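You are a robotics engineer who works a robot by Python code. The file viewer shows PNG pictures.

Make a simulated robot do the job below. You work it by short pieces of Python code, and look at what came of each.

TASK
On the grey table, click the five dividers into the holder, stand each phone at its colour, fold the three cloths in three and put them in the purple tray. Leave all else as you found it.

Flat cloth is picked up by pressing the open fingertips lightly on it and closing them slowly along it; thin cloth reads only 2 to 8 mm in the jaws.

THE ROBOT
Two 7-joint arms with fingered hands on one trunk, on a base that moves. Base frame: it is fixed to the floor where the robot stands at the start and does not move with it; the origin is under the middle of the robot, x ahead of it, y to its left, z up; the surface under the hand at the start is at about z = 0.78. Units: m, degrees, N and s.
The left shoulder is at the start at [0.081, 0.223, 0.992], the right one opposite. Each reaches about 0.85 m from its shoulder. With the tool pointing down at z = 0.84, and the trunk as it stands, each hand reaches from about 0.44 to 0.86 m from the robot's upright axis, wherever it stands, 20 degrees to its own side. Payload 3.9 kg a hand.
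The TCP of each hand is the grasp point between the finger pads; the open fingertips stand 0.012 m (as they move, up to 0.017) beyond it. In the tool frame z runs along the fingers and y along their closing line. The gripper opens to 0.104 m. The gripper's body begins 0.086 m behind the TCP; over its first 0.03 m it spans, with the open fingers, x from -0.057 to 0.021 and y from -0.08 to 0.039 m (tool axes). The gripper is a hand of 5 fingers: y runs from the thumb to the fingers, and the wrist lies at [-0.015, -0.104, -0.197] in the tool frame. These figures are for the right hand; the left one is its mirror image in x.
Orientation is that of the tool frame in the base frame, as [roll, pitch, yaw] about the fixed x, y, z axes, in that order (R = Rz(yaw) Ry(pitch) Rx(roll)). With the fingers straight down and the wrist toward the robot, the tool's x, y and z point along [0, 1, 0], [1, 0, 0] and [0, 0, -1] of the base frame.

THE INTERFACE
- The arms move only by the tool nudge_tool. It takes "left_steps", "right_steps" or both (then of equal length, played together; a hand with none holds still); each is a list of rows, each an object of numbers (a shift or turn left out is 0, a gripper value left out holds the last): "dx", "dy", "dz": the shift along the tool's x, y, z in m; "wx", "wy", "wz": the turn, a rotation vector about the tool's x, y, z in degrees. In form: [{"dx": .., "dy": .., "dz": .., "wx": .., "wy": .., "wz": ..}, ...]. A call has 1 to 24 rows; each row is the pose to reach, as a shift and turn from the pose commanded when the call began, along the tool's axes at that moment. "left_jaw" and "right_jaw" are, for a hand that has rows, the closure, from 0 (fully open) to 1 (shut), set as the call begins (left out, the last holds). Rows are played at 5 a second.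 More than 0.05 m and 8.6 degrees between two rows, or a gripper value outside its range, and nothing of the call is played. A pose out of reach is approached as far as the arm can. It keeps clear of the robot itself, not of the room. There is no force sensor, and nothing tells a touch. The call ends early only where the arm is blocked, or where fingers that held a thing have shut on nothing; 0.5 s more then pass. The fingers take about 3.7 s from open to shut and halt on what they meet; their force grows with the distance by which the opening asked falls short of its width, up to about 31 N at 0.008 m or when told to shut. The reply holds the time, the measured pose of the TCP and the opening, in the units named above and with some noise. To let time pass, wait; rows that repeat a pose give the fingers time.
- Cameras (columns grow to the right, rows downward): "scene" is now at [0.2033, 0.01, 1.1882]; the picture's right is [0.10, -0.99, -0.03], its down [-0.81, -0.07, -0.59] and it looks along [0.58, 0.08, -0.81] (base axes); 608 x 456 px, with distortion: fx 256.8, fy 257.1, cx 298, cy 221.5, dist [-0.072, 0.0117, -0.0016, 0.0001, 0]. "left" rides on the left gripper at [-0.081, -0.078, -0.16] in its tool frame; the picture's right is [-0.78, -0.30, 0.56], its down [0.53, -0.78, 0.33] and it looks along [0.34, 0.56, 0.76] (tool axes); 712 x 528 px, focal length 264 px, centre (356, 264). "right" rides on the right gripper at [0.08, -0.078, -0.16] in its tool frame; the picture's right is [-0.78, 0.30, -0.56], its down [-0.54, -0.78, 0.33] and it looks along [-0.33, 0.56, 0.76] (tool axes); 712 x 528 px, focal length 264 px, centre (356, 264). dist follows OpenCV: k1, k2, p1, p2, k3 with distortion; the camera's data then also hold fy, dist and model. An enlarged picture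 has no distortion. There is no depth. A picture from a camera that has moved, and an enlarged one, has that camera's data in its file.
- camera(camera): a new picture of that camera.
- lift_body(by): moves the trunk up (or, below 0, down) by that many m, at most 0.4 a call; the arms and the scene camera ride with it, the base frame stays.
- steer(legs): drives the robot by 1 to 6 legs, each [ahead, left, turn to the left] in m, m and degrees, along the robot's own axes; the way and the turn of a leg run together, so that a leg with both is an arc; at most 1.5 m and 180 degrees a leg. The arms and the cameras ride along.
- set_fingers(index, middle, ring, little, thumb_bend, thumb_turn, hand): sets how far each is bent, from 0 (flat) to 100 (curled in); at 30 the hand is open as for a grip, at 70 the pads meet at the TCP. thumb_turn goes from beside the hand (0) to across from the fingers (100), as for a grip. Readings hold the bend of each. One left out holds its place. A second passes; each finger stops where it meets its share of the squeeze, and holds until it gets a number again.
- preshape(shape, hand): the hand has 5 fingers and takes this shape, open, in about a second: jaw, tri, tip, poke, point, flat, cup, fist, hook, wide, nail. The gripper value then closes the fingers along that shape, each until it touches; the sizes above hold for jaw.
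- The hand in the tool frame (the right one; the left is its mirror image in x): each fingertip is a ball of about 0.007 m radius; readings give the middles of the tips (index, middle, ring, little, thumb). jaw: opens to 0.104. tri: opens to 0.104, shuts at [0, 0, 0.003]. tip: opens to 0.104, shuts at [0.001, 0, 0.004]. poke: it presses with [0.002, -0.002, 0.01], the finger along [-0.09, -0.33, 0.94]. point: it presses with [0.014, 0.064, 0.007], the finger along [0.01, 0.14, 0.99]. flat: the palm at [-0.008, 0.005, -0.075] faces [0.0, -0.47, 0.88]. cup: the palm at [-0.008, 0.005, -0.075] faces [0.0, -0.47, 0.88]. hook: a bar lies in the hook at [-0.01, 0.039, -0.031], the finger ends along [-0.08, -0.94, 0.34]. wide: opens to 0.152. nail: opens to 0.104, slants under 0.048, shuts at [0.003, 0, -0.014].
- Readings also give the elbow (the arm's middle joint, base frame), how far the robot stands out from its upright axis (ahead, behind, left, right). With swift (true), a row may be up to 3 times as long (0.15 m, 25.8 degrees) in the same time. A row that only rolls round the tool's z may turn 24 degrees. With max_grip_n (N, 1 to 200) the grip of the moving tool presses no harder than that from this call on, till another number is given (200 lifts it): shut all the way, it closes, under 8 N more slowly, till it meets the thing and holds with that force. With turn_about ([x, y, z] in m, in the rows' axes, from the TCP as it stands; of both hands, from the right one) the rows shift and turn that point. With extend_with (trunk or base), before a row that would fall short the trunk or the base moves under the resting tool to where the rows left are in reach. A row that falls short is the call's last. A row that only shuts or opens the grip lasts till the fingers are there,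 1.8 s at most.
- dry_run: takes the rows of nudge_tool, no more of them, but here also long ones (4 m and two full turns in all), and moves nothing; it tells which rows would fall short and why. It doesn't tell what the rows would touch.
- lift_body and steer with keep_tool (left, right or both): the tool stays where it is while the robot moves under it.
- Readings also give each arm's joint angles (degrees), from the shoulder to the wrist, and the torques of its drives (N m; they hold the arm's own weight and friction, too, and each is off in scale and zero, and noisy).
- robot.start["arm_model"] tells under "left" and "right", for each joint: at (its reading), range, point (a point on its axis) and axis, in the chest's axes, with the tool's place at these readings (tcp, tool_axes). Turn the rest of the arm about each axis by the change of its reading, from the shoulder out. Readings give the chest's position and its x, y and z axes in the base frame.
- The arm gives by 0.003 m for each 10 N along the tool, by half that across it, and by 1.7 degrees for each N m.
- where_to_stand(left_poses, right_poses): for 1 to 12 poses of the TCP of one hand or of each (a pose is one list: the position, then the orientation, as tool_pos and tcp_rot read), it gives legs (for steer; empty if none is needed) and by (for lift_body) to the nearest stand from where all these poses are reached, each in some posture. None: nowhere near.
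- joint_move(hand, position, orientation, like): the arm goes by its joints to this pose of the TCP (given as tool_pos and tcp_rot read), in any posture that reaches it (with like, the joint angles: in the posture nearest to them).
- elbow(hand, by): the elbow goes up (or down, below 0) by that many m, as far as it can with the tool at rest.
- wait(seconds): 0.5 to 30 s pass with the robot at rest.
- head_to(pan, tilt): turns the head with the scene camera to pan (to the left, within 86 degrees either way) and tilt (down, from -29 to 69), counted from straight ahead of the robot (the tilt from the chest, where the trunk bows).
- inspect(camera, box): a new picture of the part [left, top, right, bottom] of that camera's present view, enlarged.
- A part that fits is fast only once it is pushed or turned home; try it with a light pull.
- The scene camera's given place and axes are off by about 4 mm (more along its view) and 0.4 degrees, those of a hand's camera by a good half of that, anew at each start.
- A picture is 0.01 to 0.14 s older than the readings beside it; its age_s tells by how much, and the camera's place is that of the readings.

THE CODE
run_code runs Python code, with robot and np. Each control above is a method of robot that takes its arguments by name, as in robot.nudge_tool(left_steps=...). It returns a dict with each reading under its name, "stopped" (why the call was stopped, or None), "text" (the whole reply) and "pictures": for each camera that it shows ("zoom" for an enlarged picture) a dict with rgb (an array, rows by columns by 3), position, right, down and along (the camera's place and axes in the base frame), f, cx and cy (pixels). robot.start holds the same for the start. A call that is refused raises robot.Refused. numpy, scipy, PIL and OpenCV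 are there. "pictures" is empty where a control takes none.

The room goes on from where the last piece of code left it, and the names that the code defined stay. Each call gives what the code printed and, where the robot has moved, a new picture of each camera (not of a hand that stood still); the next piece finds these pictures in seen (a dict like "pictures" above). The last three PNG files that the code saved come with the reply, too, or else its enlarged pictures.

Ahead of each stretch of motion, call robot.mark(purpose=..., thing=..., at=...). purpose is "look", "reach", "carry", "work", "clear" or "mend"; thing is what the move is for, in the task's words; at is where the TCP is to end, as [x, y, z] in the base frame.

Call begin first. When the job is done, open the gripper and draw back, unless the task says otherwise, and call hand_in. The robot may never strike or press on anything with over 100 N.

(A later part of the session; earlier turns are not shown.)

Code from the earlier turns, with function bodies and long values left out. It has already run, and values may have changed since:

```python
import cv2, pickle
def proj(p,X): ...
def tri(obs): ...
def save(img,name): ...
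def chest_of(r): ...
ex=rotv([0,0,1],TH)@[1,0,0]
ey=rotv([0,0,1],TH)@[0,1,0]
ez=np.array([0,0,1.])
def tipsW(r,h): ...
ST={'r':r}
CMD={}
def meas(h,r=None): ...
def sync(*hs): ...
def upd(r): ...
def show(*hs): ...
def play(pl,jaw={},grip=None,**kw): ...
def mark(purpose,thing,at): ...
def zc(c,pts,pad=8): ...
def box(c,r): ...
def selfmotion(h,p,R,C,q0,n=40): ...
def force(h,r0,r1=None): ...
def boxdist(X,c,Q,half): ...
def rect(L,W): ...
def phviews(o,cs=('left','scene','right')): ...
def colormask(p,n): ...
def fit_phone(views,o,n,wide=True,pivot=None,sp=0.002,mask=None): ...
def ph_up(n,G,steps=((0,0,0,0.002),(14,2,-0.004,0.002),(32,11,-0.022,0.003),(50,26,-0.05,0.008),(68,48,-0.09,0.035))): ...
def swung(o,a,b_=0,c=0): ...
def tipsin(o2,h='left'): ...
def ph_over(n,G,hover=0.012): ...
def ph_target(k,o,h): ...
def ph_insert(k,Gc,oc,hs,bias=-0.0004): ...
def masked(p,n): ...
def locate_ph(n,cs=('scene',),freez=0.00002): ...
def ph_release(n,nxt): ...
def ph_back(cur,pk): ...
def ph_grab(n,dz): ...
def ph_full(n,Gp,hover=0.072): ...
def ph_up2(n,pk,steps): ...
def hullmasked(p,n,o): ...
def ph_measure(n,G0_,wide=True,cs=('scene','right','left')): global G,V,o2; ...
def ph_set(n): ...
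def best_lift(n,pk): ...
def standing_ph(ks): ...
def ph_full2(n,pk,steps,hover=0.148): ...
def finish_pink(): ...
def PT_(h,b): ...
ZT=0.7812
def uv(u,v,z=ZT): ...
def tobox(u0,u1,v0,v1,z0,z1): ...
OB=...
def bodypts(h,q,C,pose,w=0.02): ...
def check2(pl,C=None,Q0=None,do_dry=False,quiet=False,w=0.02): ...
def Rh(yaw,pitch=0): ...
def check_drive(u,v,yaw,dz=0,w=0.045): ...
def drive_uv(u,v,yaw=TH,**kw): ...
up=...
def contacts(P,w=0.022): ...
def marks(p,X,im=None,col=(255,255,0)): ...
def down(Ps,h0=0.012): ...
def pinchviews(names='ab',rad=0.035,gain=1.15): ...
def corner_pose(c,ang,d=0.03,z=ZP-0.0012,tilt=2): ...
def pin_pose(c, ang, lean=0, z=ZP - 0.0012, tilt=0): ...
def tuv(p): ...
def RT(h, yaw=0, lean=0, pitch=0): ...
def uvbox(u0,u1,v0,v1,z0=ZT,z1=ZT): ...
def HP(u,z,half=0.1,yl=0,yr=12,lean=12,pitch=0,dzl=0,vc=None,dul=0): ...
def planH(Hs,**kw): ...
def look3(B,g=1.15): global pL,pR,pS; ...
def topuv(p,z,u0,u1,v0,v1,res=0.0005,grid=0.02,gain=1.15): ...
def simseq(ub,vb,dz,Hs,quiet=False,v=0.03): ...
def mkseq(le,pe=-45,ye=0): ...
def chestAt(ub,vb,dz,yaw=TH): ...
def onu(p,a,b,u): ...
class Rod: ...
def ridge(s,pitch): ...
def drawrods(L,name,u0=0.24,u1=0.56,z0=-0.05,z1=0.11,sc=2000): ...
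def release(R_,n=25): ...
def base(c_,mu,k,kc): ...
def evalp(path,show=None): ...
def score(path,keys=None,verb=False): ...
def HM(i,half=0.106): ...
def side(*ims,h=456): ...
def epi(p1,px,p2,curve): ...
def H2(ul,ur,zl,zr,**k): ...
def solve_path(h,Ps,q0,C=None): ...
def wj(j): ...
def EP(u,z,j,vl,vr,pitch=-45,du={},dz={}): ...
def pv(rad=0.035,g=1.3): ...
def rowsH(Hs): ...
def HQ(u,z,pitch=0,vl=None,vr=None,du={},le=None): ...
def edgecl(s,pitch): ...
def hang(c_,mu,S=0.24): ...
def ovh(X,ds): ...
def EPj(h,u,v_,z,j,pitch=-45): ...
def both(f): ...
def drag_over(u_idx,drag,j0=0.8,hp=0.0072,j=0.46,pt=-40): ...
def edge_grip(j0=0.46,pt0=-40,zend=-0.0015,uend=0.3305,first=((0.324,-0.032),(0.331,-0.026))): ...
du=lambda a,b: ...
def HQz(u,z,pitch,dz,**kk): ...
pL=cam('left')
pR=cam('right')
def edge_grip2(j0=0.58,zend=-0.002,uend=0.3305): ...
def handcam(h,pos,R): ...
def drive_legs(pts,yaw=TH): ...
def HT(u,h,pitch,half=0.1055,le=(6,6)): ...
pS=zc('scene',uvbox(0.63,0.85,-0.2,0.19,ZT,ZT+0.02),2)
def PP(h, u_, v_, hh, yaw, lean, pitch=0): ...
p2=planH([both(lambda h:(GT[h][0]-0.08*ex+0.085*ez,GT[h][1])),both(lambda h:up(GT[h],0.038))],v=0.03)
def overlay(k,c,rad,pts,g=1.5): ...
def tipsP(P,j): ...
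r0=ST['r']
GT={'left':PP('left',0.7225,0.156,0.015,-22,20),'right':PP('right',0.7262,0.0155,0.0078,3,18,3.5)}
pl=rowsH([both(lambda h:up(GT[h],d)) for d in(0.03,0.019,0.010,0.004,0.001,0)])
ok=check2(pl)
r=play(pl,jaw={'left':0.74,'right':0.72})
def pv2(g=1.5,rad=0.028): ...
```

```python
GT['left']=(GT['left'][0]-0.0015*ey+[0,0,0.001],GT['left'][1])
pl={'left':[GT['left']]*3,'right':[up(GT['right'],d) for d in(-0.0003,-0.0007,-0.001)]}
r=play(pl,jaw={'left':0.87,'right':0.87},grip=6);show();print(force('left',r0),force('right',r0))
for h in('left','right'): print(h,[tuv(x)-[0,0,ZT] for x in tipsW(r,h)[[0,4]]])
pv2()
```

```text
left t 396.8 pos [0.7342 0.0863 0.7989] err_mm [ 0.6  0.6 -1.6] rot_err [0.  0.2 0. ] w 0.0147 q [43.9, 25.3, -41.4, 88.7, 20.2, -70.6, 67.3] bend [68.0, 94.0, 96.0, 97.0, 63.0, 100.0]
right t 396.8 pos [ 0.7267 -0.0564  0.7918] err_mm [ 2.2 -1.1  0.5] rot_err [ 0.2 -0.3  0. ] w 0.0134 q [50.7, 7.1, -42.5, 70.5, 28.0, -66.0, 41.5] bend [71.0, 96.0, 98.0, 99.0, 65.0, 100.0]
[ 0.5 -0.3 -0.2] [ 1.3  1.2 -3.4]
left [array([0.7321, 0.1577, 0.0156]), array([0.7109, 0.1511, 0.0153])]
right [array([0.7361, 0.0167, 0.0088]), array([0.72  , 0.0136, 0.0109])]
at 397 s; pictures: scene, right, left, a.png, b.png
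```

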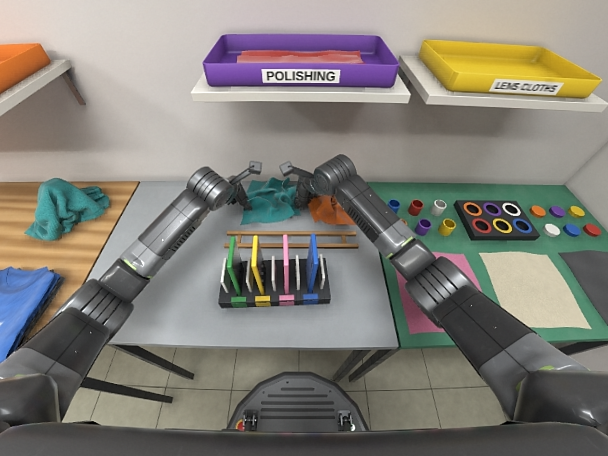

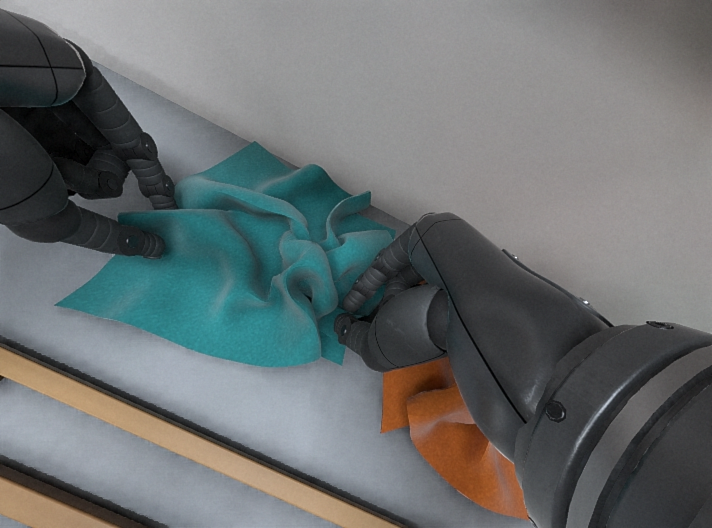

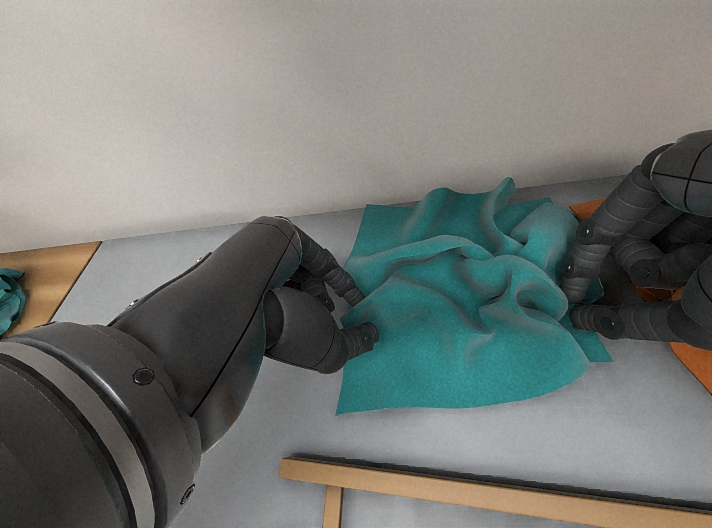

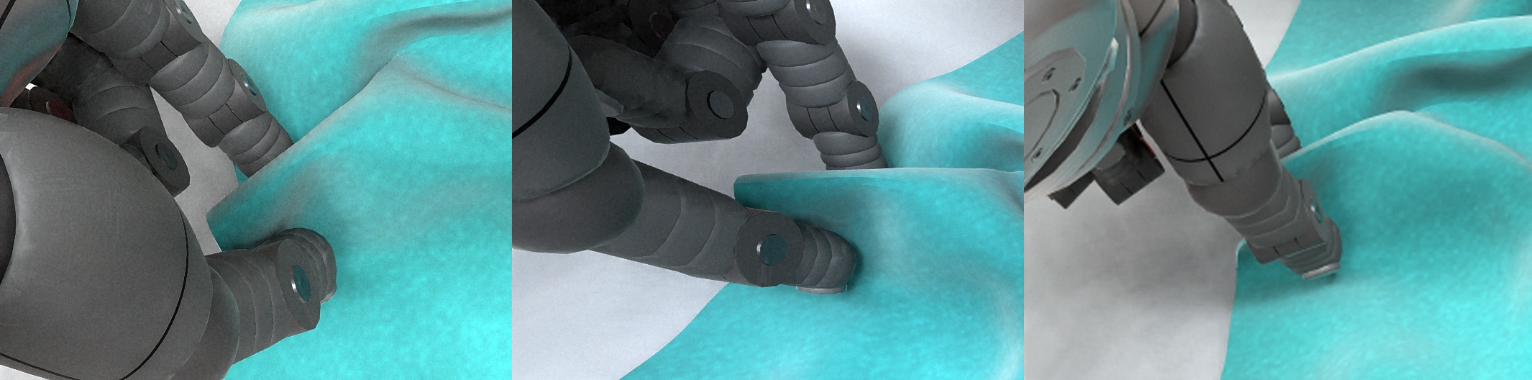

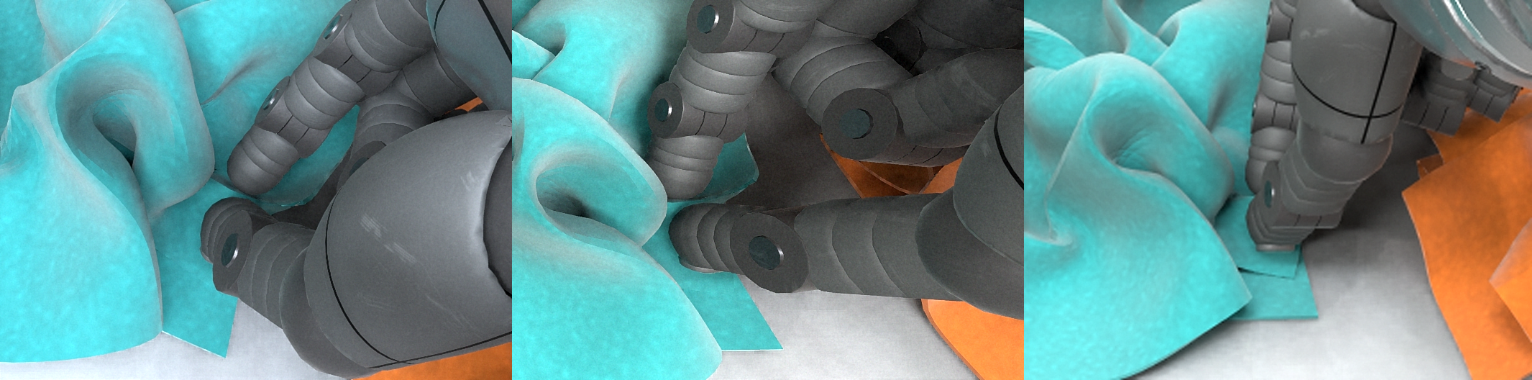

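```python
c=tipsW(ST['r'],'right')[[0,4]].mean(0)
save(side(*[np.clip(zc(k,box(c,0.013),2)['rgb']*2.2,0,255) for k in('right','left')],h=528),'a.png')
```

```text
at 397 s; pictures: a.png
```

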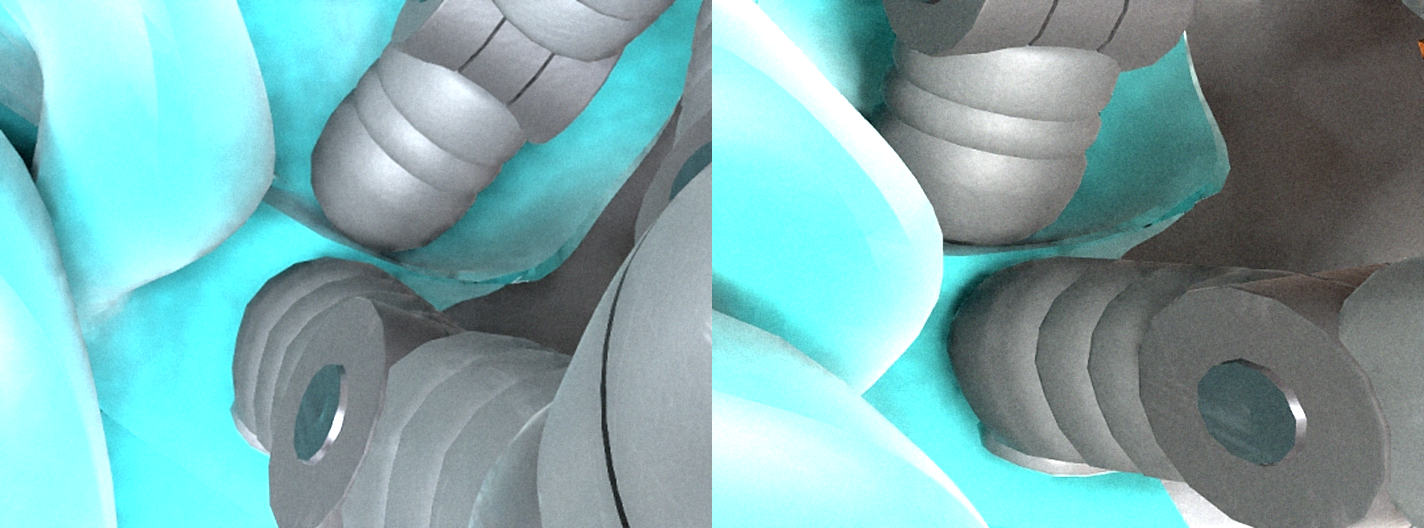

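```python
pl={'left':[GT['left']]*4,'right':[up(GT['right'],-0.0012)]*4}
r=play(pl,jaw={'left':1,'right':1},grip=8)
for h in('left','right'): print(h,np.array(r[h+'_fingertips'])[[0,4]])
mark('carry','teal cloth',GT['right'][0]+[0,0,0.022])
pl=rowsH([both(lambda h:up(GT[h],d*(0.7 if h=='left' else 1))) for d in(0.004,0.012,0.022)])
r=play(pl);show()
for h in('left','right'): print(h,np.array(r[h+'_fingertips'])[[0,4]])
pv2(1.6,0.035)
```

```text
left [[-0.0016  0.0065  0.0045]
 [ 0.0002 -0.0069  0.004 ]]
right [[ 0.0009  0.0067  0.0037]
 [ 0.0013 -0.008   0.002 ]]
left t 400.4 pos [0.7337 0.0866 0.8147] err_mm [ 0.1  0.9 -1.2] rot_err [0.  0.2 0. ] w 0.0 q [44.8, 25.6, -40.8, 90.4, 21.0, -73.0, 67.1] bend [65.0, 100.0, 100.0, 100.0, 70.0, 100.0]
right t 400.4 pos [ 0.7258 -0.057   0.8138] err_mm [ 1.3 -1.7 -0.5] rot_err [ 0.2 -0.3 -0.1] w 0.0078 q [51.9, 7.4, -41.8, 73.1, 28.4, -69.4, 42.1] bend [70.0, 100.0, 100.0, 100.0, 67.0, 100.0]
left [[-0.0016  0.0065  0.0045]
 [ 0.0002 -0.0069  0.004 ]]
right [[ 0.0009  0.0067  0.0037]
 [ 0.0013 -0.008   0.002 ]]
at 400 s; pictures: scene, right, left, a.png, b.png
```

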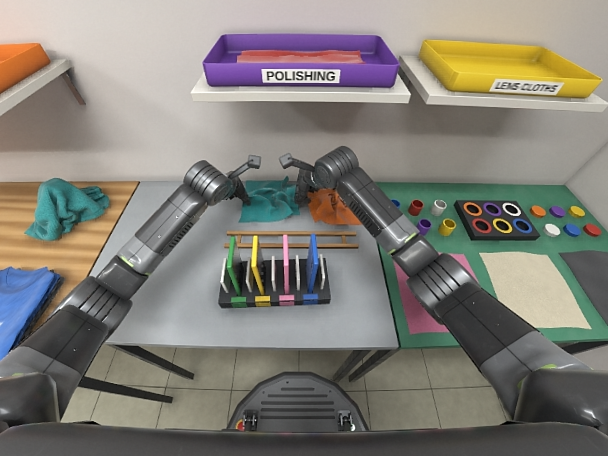

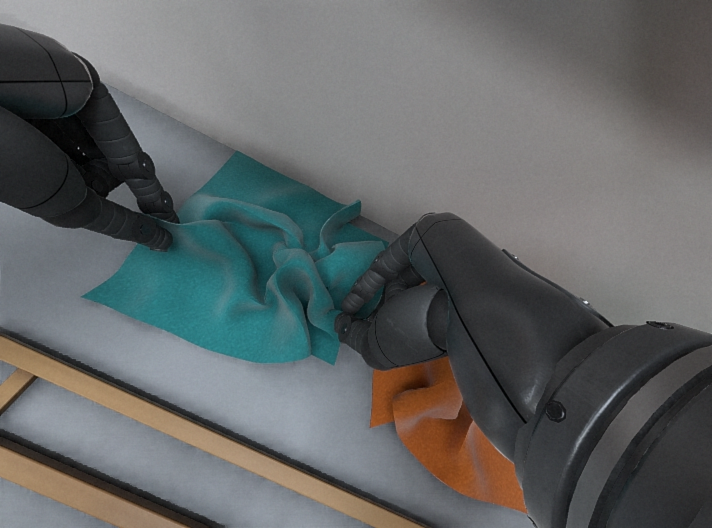

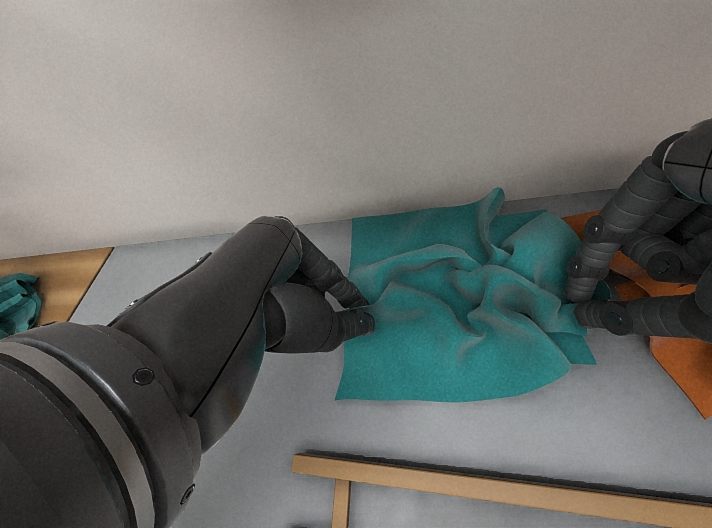

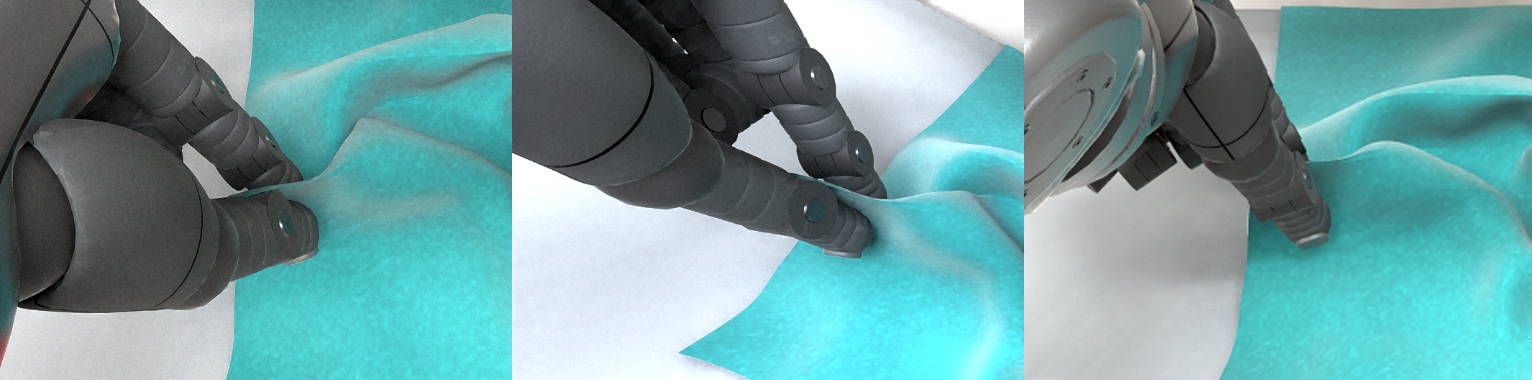

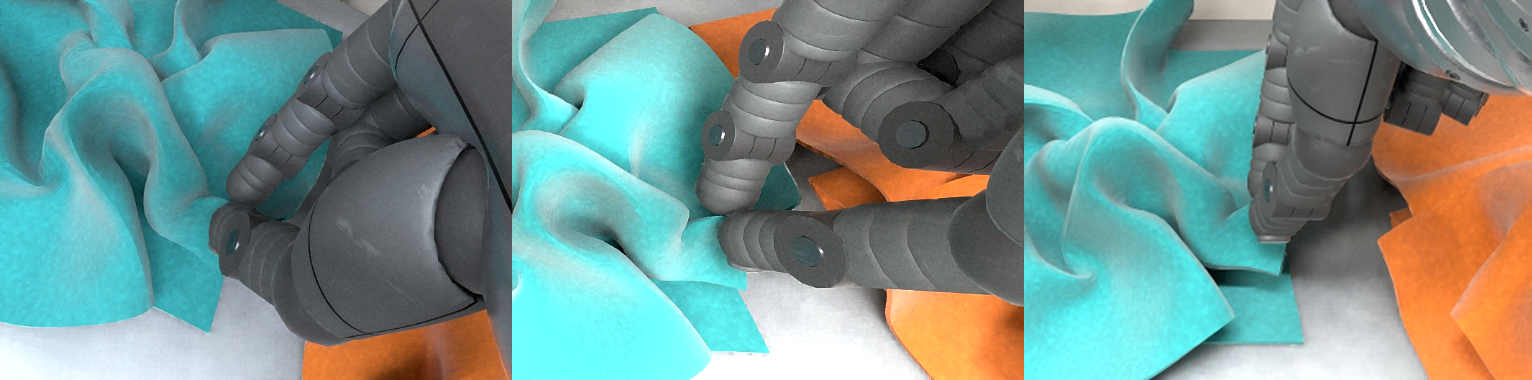

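```python
def HV(u,z,vl,vr,pitch=0,yl=0,yr=0,le=(12,12),du={}): return {'left':(uv(u+du.get('left',0),vl,z),RT('left',yl,le[0],pitch)),'right':(uv(u+du.get('right',0),vr,z),RT('right',yr,le[1],pitch))}
LIFT=[HV(0.718,0.86,0.18,0.018,-6,yl=-12,le=(17,16)),HV(0.705,0.955,0.212,0.02,-20)]
pl=planH(LIFT,v=0.025);print(check2(pl,do_dry=True,w=0.01));print(ST['r']['left_elbow'],ST['r']['right_elbow'])
for h in('left','right'):
    sm=selfmotion(h,*LIFT[-1][h],chest_of(ST['r']),check2.q[h],12);print(h,[(a,b) for a,b,_ in sm][::2])
```

```text
left 8 ok True margin 36 q [ 49  43 -36 108  33 -66  46] elbow [0.37 0.41 0.97] {}
right 8 ok True margin 30 q [ 54  10 -46 100   8 -80  53] elbow [ 0.38 -0.29  0.94] {}
 hands apart 15
dry 8 rows: every row is in reach
left fingertips at the last pose, as now bent (base frame): [[0.73, 0.141, 0.952], [0.704, 0.166, 1.005], [0.701, 0.184, 1.008], [0.702, 0.196, 1.009], [0.717, 0.143, 0.948]]
right fingertips at the last pose, as now bent (base frame): [[0.713, -0.048, 0.954], [0.682, -0.067, 1.005], [0.677, -0.085, 1.007], [0.674, -0.097, 1.009], [0.698, -0.047, 0.95]]
True
[0.388, 0.328, 0.923] [0.372, -0.279, 0.933]
left [(np.float64(0.875), 22), (np.float64(0.881), 16), (np.float64(0.891), 9), (np.float64(0.906), 3), (np.float64(0.917), 0), (np.float64(0.951), 36), (np.float64(0.975), 36), (np.float64(1.024), 36), (np.float64(1.069), 36), (np.float64(1.11), 36), (np.float64(1.151), 36), (np.float64(1.192), 27)]
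right [(np.float64(0.892), 6), (np.float64(0.896), 0), (np.float64(0.907), 23), (np.float64(0.942), 33), (np.float64(0.964), 36), (np.float64(1.017), 39), (np.float64(1.075), 44), (np.float64(1.135), 44), (np.float64(1.195), 35), (np.float64(1.25), 21)]
at 400 s; pictures: scene
```

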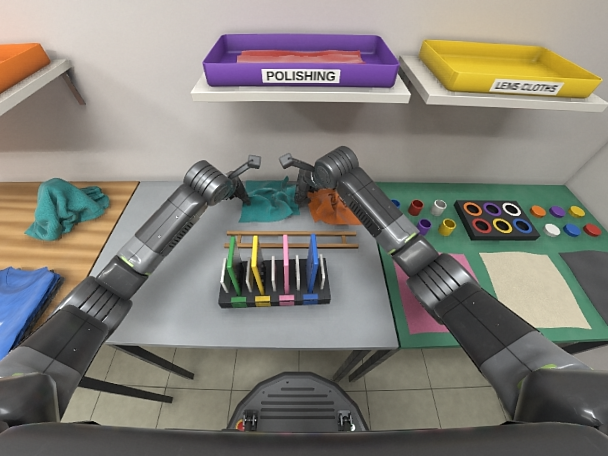

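```python
mark('carry','teal cloth',pl['right'][-1][0])
r=play(pl);show()
for h in('left','right'): print(h,np.array(r[h+'_fingertips'])[[0,4]],r[h+'_elbow'])
look3(uvbox(0.67,0.76,-0.01,0.24,ZT,0.96),1.4)
```

```text
left t 403.0 pos [0.7227 0.1435 0.9534] err_mm [ 0.6  0.  -1.6] rot_err [-0.2  0.2  0.3] w 0.0 q [48.6, 42.8, -36.3, 109.0, 32.6, -66.2, 46.5] bend [65.0, 100.0, 100.0, 100.0, 70.0, 100.0]
right t 403.0 pos [ 0.7048 -0.0492  0.9539] err_mm [ 1.1 -1.5 -1.1] rot_err [-0.1 -0.1 -0.5] w 0.0078 q [53.9, 10.2, -46.1, 100.2, 7.8, -80.7, 53.7] bend [70.0, 100.0, 100.0, 100.0, 67.0, 100.0]
left [[-0.0016  0.0065  0.0045]
 [ 0.0002 -0.0069  0.004 ]] [0.374, 0.414, 0.9741]
right [[ 0.0009  0.0067  0.0037]
 [ 0.0013 -0.008   0.002 ]] [0.376, -0.294, 0.941]
at 404 s; pictures: scene, right, left, a.png, b.png, c.png
```

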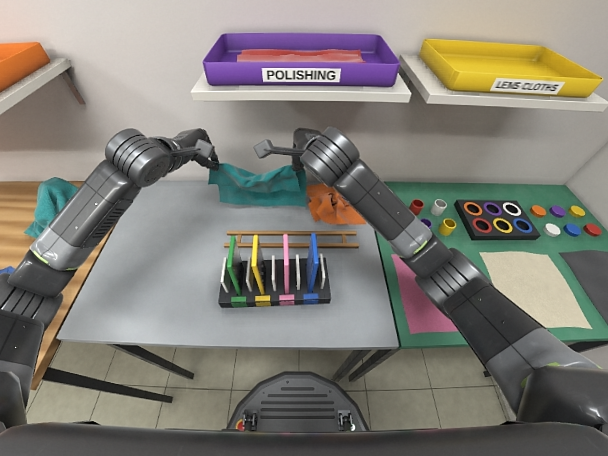

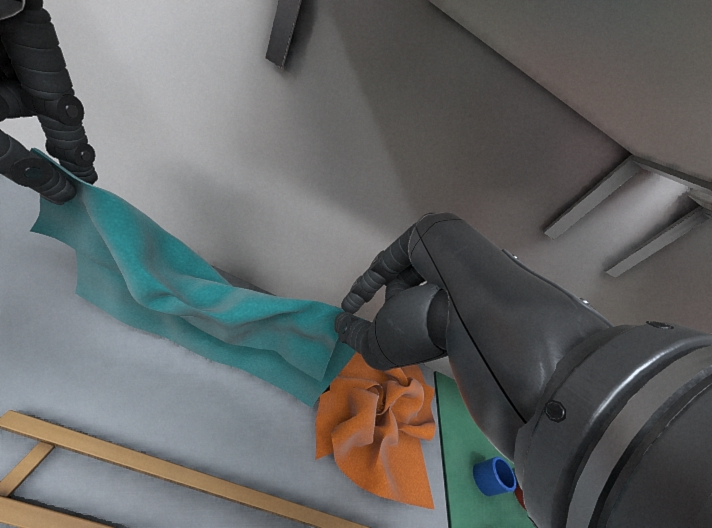

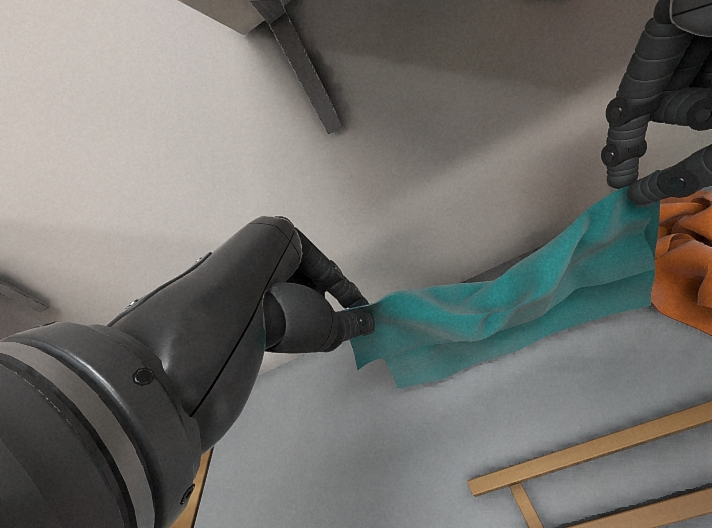

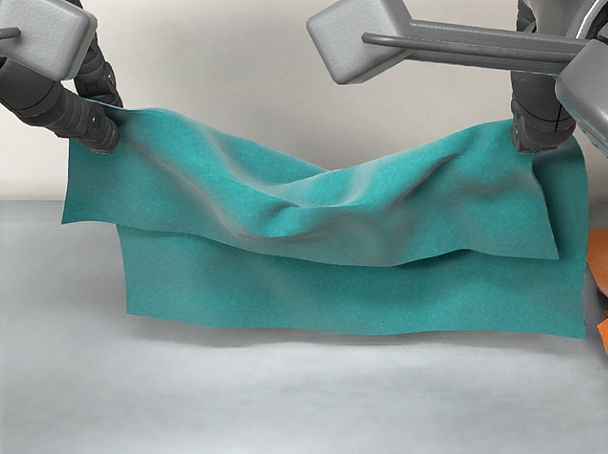

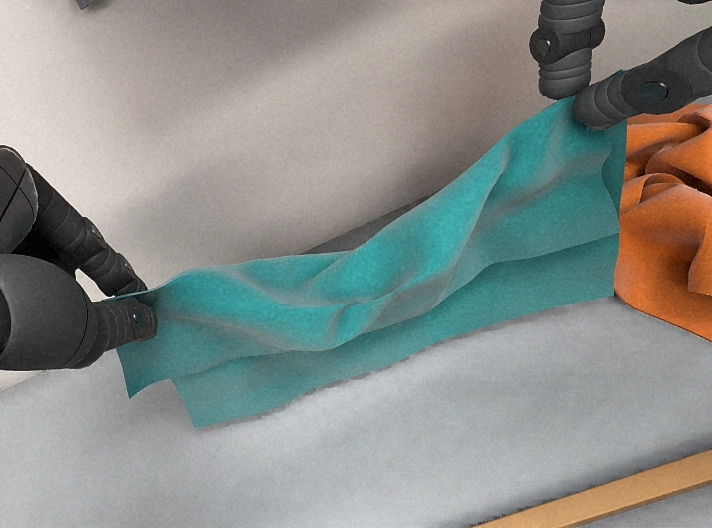

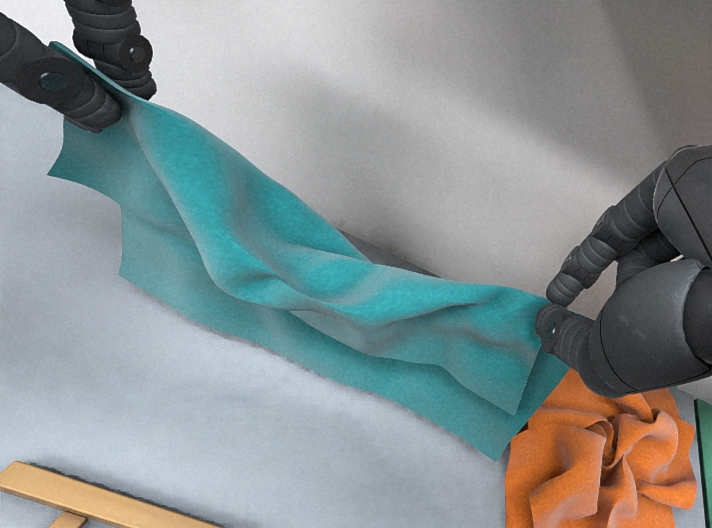

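```python
for n,o in dict(TL=[(pS,62,223),(pL,130,399),(pR,47,175)],TR=[(pS,558,259),(pR,515,416)],BL=[(pS,127,314),(pL,195,428),(pR,119,275)],BR=[(pS,585,338),(pL,613,295),(pR,496,461)],ridgeL=[(pL,113,297),(pR,55,41)]).items():
    X,e=tri(o);print(n,tuv(X)-[0,0,ZT],e)
for h in('left','right'): print(h,tuv(tipsW(ST['r'],h)[[0,4]].mean(0))-[0,0,ZT])
```

```text
TL [0.7083 0.2471 0.1056] [0.0006, 0.0004, 0.0004]
TR [0.6933 0.0057 0.0978] [0.0001, 0.0001]
BL [0.7162 0.2338 0.0336] [0.0004, 0.0002, 0.0006]
BR [ 0.6992 -0.0082  0.0319] [0.0024, 0.0016, 0.0012]
ridgeL [0.6964 0.2123 0.1923] [0.0003, 0.0003]
left [0.7068 0.2105 0.1684]
right [0.7066 0.0202 0.1701]
at 404 s; pictures: none, as the robot has not moved
```

```python
mark('carry','teal cloth',uv(0.59,0.29,0.955))
r=upd(robot.elbow(hand='right',by=0.14));print(r['stopped'],r['right_elbow'],r['right_joint angles']);sync('right')
def check_legs(pts,w=0.012):
    r=ST['r'];b=tuv(r['robot x, y, heading'][:2]);C=chest_of(r);X0=np.concatenate([bodypts(h,r[h+'_joint angles'],C,CMD[h],w) for h in('left','right')]+[np.c_[tipsW(r,h)[[0,4]],[0.008]*2] for h in('left','right')]);d={};P=[b]+[np.array(p) for p in pts]
    for a,c in zip(P[:-1],P[1:]):
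        for s in np.linspace(0,1,15):
            o=a+(c-a)*s-b;X=X0[:,:3]+o[0]*ex+o[1]*ey
            for k,b_ in OB.items(): d[k]=min(d.get(k,1),(boxdist(X,*b_)-X0[:,3]).min())
    print({k:round(x*1e3) for k,x in d.items() if x<0.07});return min(d.values())>0.015
legs=[(0.112,0.21),(0.0,0.285)]
if check_legs(legs):
    r=drive_legs(legs);print([tuv(CMD[h][0]) for h in CMD])
    for h in('left','right'): print(h,np.array(r[h+'_fingertips'])[[0,4]])
```

```text
None [0.414, -0.366, 1.08] [82.3, 23.4, -83.3, 100.2, 25.4, -71.0, 86.1]
{'shelf': 44, 'bracket': 49}
base [-0.0032  0.283 ] -5.5 None
[array([0.5876, 0.487 , 0.9534]), array([0.5897, 0.2937, 0.9535])]
left [[-0.0016  0.0065  0.0045]
 [ 0.0002 -0.0069  0.004 ]]
right [[ 0.0009  0.0067  0.0037]
 [ 0.0013 -0.008   0.002 ]]
at 409 s; pictures: scene, right, left
```

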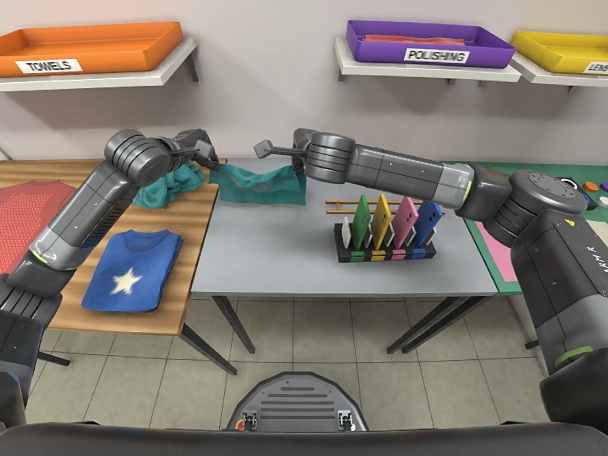

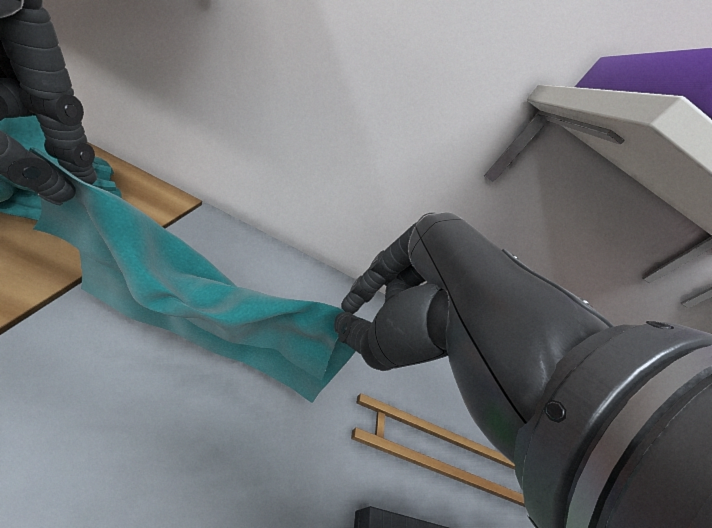

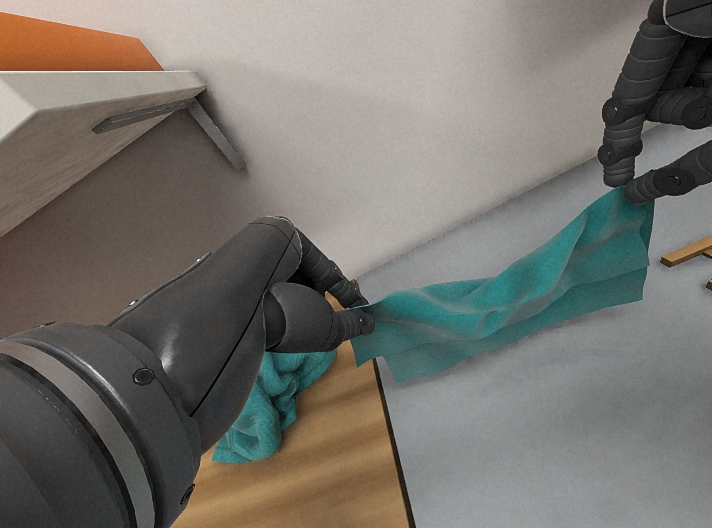

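```python
mark('carry','teal cloth',CMD['right'][0])
r=drive_uv(-0.172,0.382,keep_tool='both');print(r['stopped'],tuv(r['robot x, y, heading'][:2]),[tuv(CMD[h][0]) for h in CMD]);show()
for h in('left','right'): print(h,np.array(r[h+'_fingertips'])[[0,4]],r[h+'_elbow'])
VL,VR=0.486,0.276;LE={'left':10,'right':12}
pl=planH([HQ(0.45,0.185,-14),HQ(0.318,0.18,-6)],v=0.032);print(check2(pl,do_dry=True,w=0.01))
```

```text
STOPPED: stopped in leg 1: the robot was blocked (the scanner: something stands in the base's way); the commanded pose is now the measured one
base [-0.0651, 0.3451, -5.7] [-0.0709, 0.3479, 1.1406]
stopped in leg 1: the robot was blocked (the scanner: something stands in the base's way); the commanded pose is now the measured one [-0.0979  0.3373] [array([0.5883, 0.4858, 0.9538]), array([0.5901, 0.2928, 0.9539])]
left t 414.7 pos [0.6322 0.4272 0.9538] err_mm [0. 0. 0.] rot_err [0. 0. 0.] w 0.0 q [60.1, 26.4, -41.4, 84.9, 29.0, -61.6, 40.2] bend [65.0, 100.0, 100.0, 100.0, 70.0, 100.0]
right t 414.7 pos [0.6154 0.2349 0.9539] err_mm [0. 0. 0.] rot_err [0. 0. 0.] w 0.0078 q [83.9, 24.4, -81.7, 80.6, 33.1, -54.2, 72.7] bend [70.0, 100.0, 100.0, 100.0, 67.0, 100.0]
left [[-0.0016  0.0065  0.0045]
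 [ 0.0002 -0.0069  0.004 ]] [0.255, 0.675, 0.985]
right [[ 0.0009  0.0067  0.0037]
 [ 0.0013 -0.008   0.002 ]] [0.235, -0.023, 1.088]
left 11 ok True margin 6 q [ 57  49 -48 138  43 -94  71] elbow [0.2  0.79 1.01] {}
right 11 ok True margin 9 q [ 84  40 -79 135  44 -89  94] elbow [ 0.19 -0.1   1.1 ] {}
 hands apart 45
dry 11 rows: every row is in reach
left fingertips at the last pose, as now bent (base frame): [[0.37, 0.451, 0.957], [0.357, 0.474, 1.016], [0.355, 0.491, 1.021], [0.356, 0.503, 1.023], [0.356, 0.454, 0.956]]
right fingertips at the last pose, as now bent (base frame): [[0.35, 0.246, 0.959], [0.333, 0.226, 1.016], [0.329, 0.208, 1.019], [0.327, 0.195, 1.021], [0.335, 0.247, 0.958]]
True
at 415 s; pictures: scene
```

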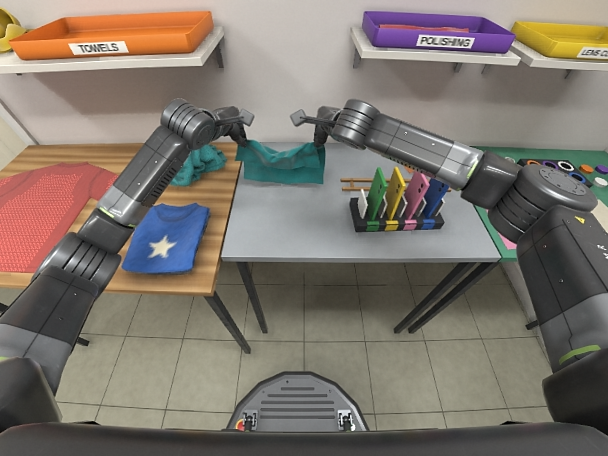

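```python
r=drive_uv(-0.092,0.392,keep_tool='both');print(r['stopped'],tuv(r['robot x, y, heading'][:2]))
if not r['stopped']:
    mark('carry','teal cloth',uv(0.51,0.29,0.955))
    r=drive_uv(-0.172,0.392);print(r['stopped'],tuv(r['robot x, y, heading'][:2]),[tuv(CMD[h][0]) for h in CMD])
show()
pl=planH([HQ(0.40,0.185,-14),HQ(0.318,0.18,-6)],v=0.032);print(check2(pl,do_dry=True,w=0.01))
```

```text
base [-0.0549, 0.4001, -5.2] [-0.0602, 0.4005, 1.1406]
None [-0.093  0.393]
base [-0.1342, 0.4052, -5.4] [-0.1383, 0.4072, 1.1406]
None [-0.1724  0.3905] [array([0.511 , 0.4796, 0.9531]), array([0.5119, 0.2863, 0.9536])]
left t 418.4 pos [0.5546 0.4284 0.9531] err_mm [0. 0. 0.] rot_err [0. 0. 0.] w 0.0 q [60.8, 19.8, -43.6, 84.5, 22.7, -64.7, 44.7] bend [65.0, 100.0, 100.0, 100.0, 70.0, 100.0]
right t 418.4 pos [0.537  0.2359 0.9536] err_mm [0. 0. 0.] rot_err [0. 0. 0.] w 0.0078 q [82.7, 32.8, -80.3, 85.2, 35.5, -51.6, 69.1] bend [70.0, 100.0, 100.0, 100.0, 67.0, 100.0]
left 8 ok True margin 20 q [ 60  34 -49 122  36 -95  64] elbow [0.18 0.77 0.99] {}
right 8 ok True margin 21 q [ 84  48 -78 123  48 -75  80] elbow [ 0.08 -0.07  1.1 ] {}
 hands apart 45
dry 8 rows: every row is in reach
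left fingertips at the last pose, as now bent (base frame): [[0.37, 0.452, 0.958], [0.357, 0.474, 1.017], [0.355, 0.491, 1.021], [0.356, 0.504, 1.023], [0.356, 0.454, 0.957]]
right fingertips at the last pose, as now bent (base frame): [[0.35, 0.246, 0.96], [0.333, 0.226, 1.016], [0.329, 0.208, 1.019], [0.326, 0.196, 1.021], [0.335, 0.247, 0.959]]
True
at 419 s; pictures: scene, right, left
```

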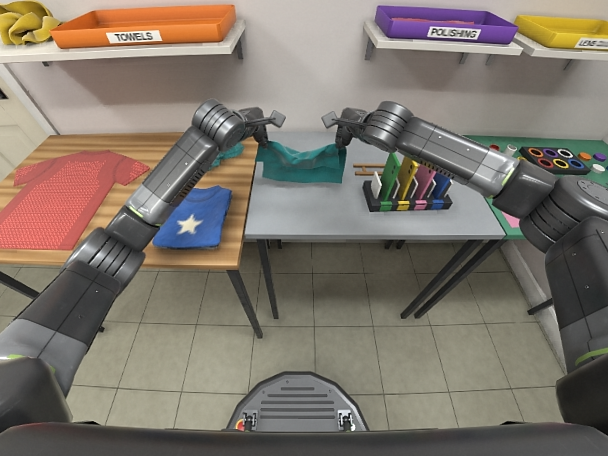

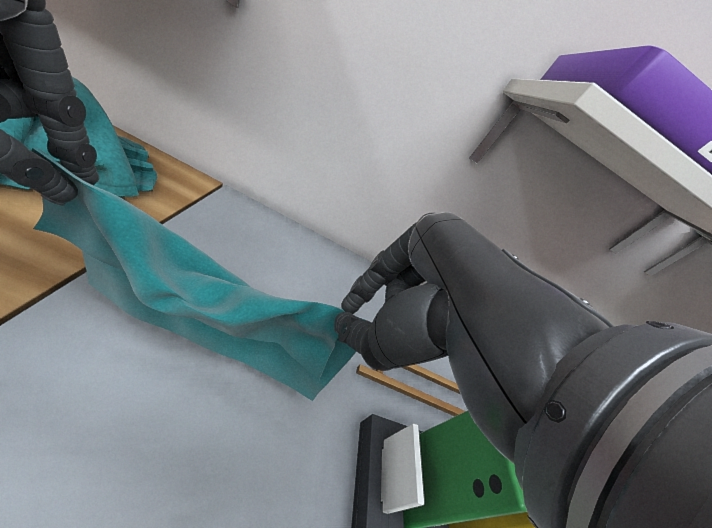

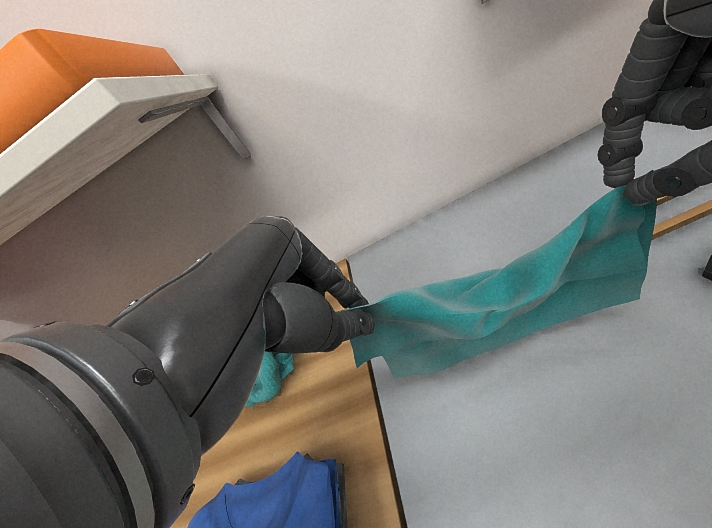

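```python
VL,VR=0.488,0.276
pl=planH([HQ(0.40,0.18,-14),HQ(0.318,0.172,-6)],v=0.03)
mark('work','teal cloth',pl['right'][-1][0])
r=play(pl);show()
for h in('left','right'): print(h,np.array(r[h+'_fingertips'])[[0,4]])
look3(uvbox(0.29,0.35,0.25,0.52,ZT+0.02,0.97),1.4)
```

```text
left t 421.6 pos [0.3632 0.4563 0.9537] err_mm [-0.1  1.   0.5] rot_err [-0.1  0.1 -0.1] w 0.0 q [52.5, 28.7, -40.8, 122.1, 31.0, -98.6, 57.3] bend [65.0, 100.0, 100.0, 100.0, 70.0, 100.0]
right t 421.6 pos [0.3421 0.2457 0.9542] err_mm [-0.9  1.4  1. ] rot_err [-0.  -0.2 -0. ] w 0.0078 q [83.1, 48.1, -78.5, 123.3, 46.5, -75.0, 80.6] bend [70.0, 100.0, 100.0, 100.0, 67.0, 100.0]
left [[-0.0016  0.0065  0.0045]
 [ 0.0002 -0.0069  0.004 ]]
right [[ 0.0009  0.0067  0.0037]
 [ 0.0013 -0.008   0.002 ]]
at 422 s; pictures: scene, right, left, a.png, b.png, c.png
```

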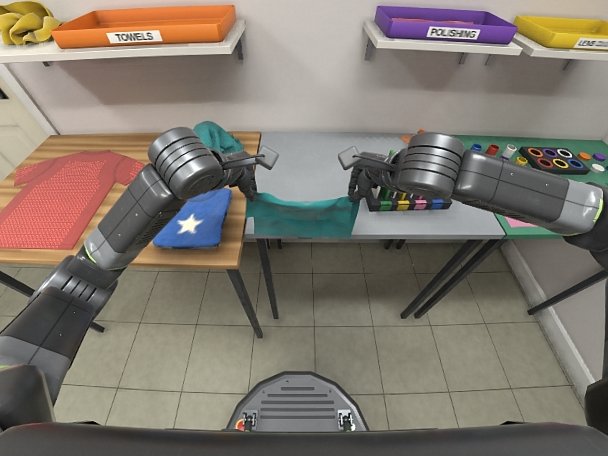

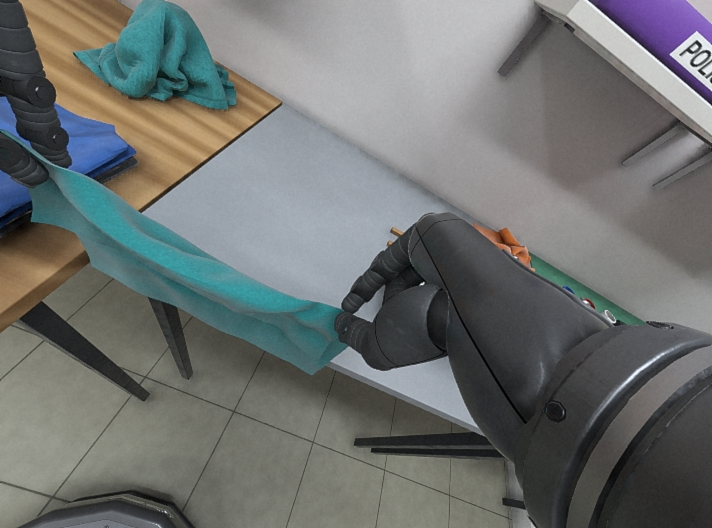

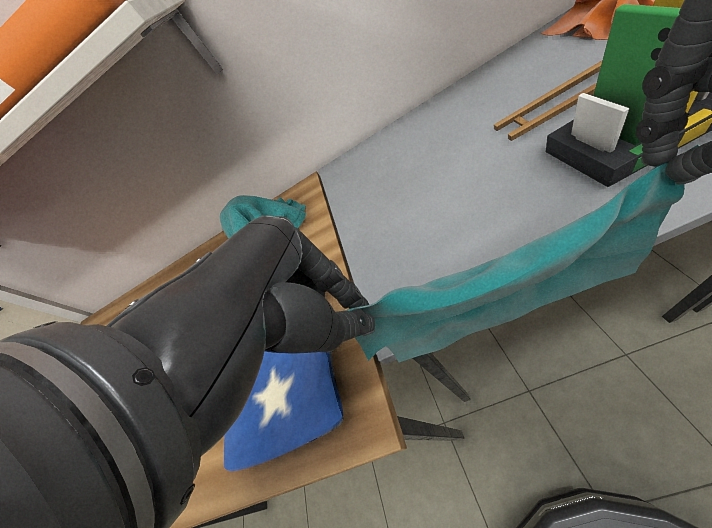

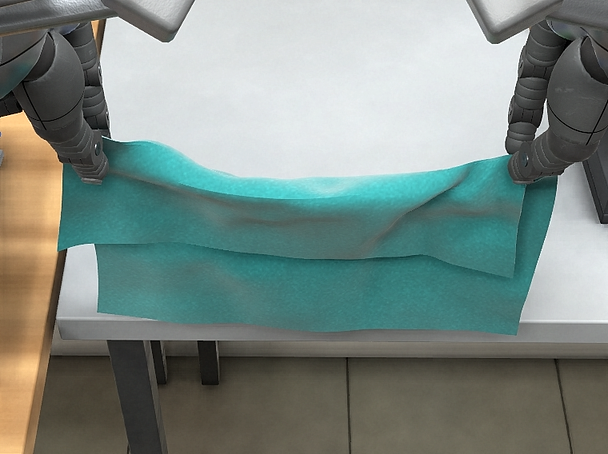

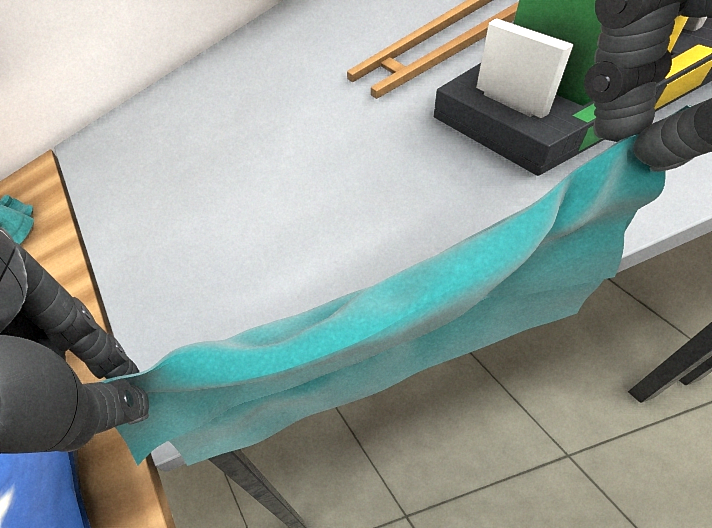

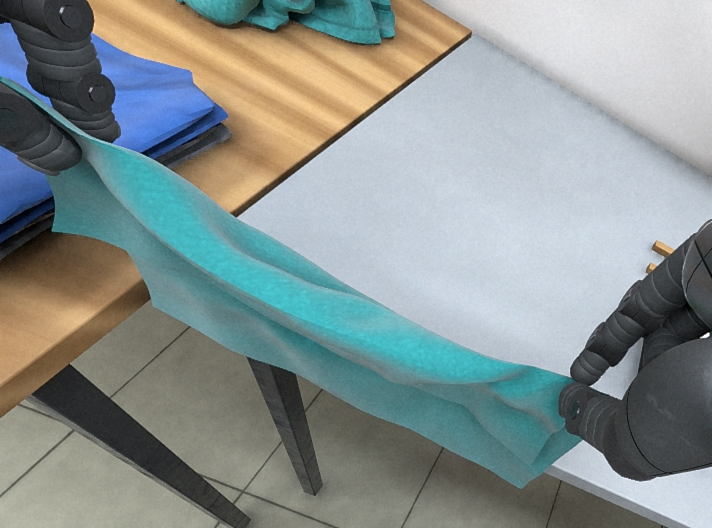

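```python
pl=planH([HQ(0.318,0.085,-2),HQ(0.365,0.052,2),HQ(0.441,0.03,4)],v=0.026);ok=check2(pl,do_dry=True,w=0.01);print(ok)
if ok:
    mark('work','teal cloth',pl['right'][-1][0])
    r=play(pl);show()
    pS=zc('scene',uvbox(0.31,0.46,0.24,0.53,ZT-0.01,0.81),2);save(side(np.clip(pS['rgb']*1.2,0,255),topuv(pS,ZT,0.30,0.47,0.23,0.54,0.0005)),'a.png')
```

```text
left 11 ok True margin 19 q [ 57  22 -52  79  36 -71  46] elbow [0.18 0.71 0.96] {'sweater': 30}
right 11 ok True margin 22 q [ 76  32 -84  79  54 -54  60] elbow [ 0.13 -0.    1.05] {'holder': 16}
 hands apart 57
dry 11 rows: every row is in reach
left fingertips at the last pose, as now bent (base frame): [[0.492, 0.442, 0.806], [0.489, 0.463, 0.867], [0.488, 0.481, 0.872], [0.489, 0.493, 0.874], [0.478, 0.445, 0.808]]
right fingertips at the last pose, as now bent (base frame): [[0.472, 0.234, 0.809], [0.465, 0.213, 0.867], [0.461, 0.196, 0.87], [0.459, 0.183, 0.873], [0.457, 0.236, 0.811]]
True
left t 425.3 pos [0.4856 0.4445 0.812 ] err_mm [-0.1  1.   0.8] rot_err [-0.  0. -0.] w 0.0 q [53.5, 19.7, -45.6, 80.0, 32.1, -73.9, 42.6] bend [65.0, 100.0, 100.0, 100.0, 70.0, 100.0]
right t 425.3 pos [0.4647 0.2335 0.8121] err_mm [-0.7  1.   0.9] rot_err [ 0.1 -0.2  0.2] w 0.0078 q [75.5, 32.6, -84.2, 81.0, 53.9, -54.5, 60.7] bend [70.0, 100.0, 100.0, 100.0, 67.0, 100.0]
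at 425 s; pictures: scene, right, left, a.png
```

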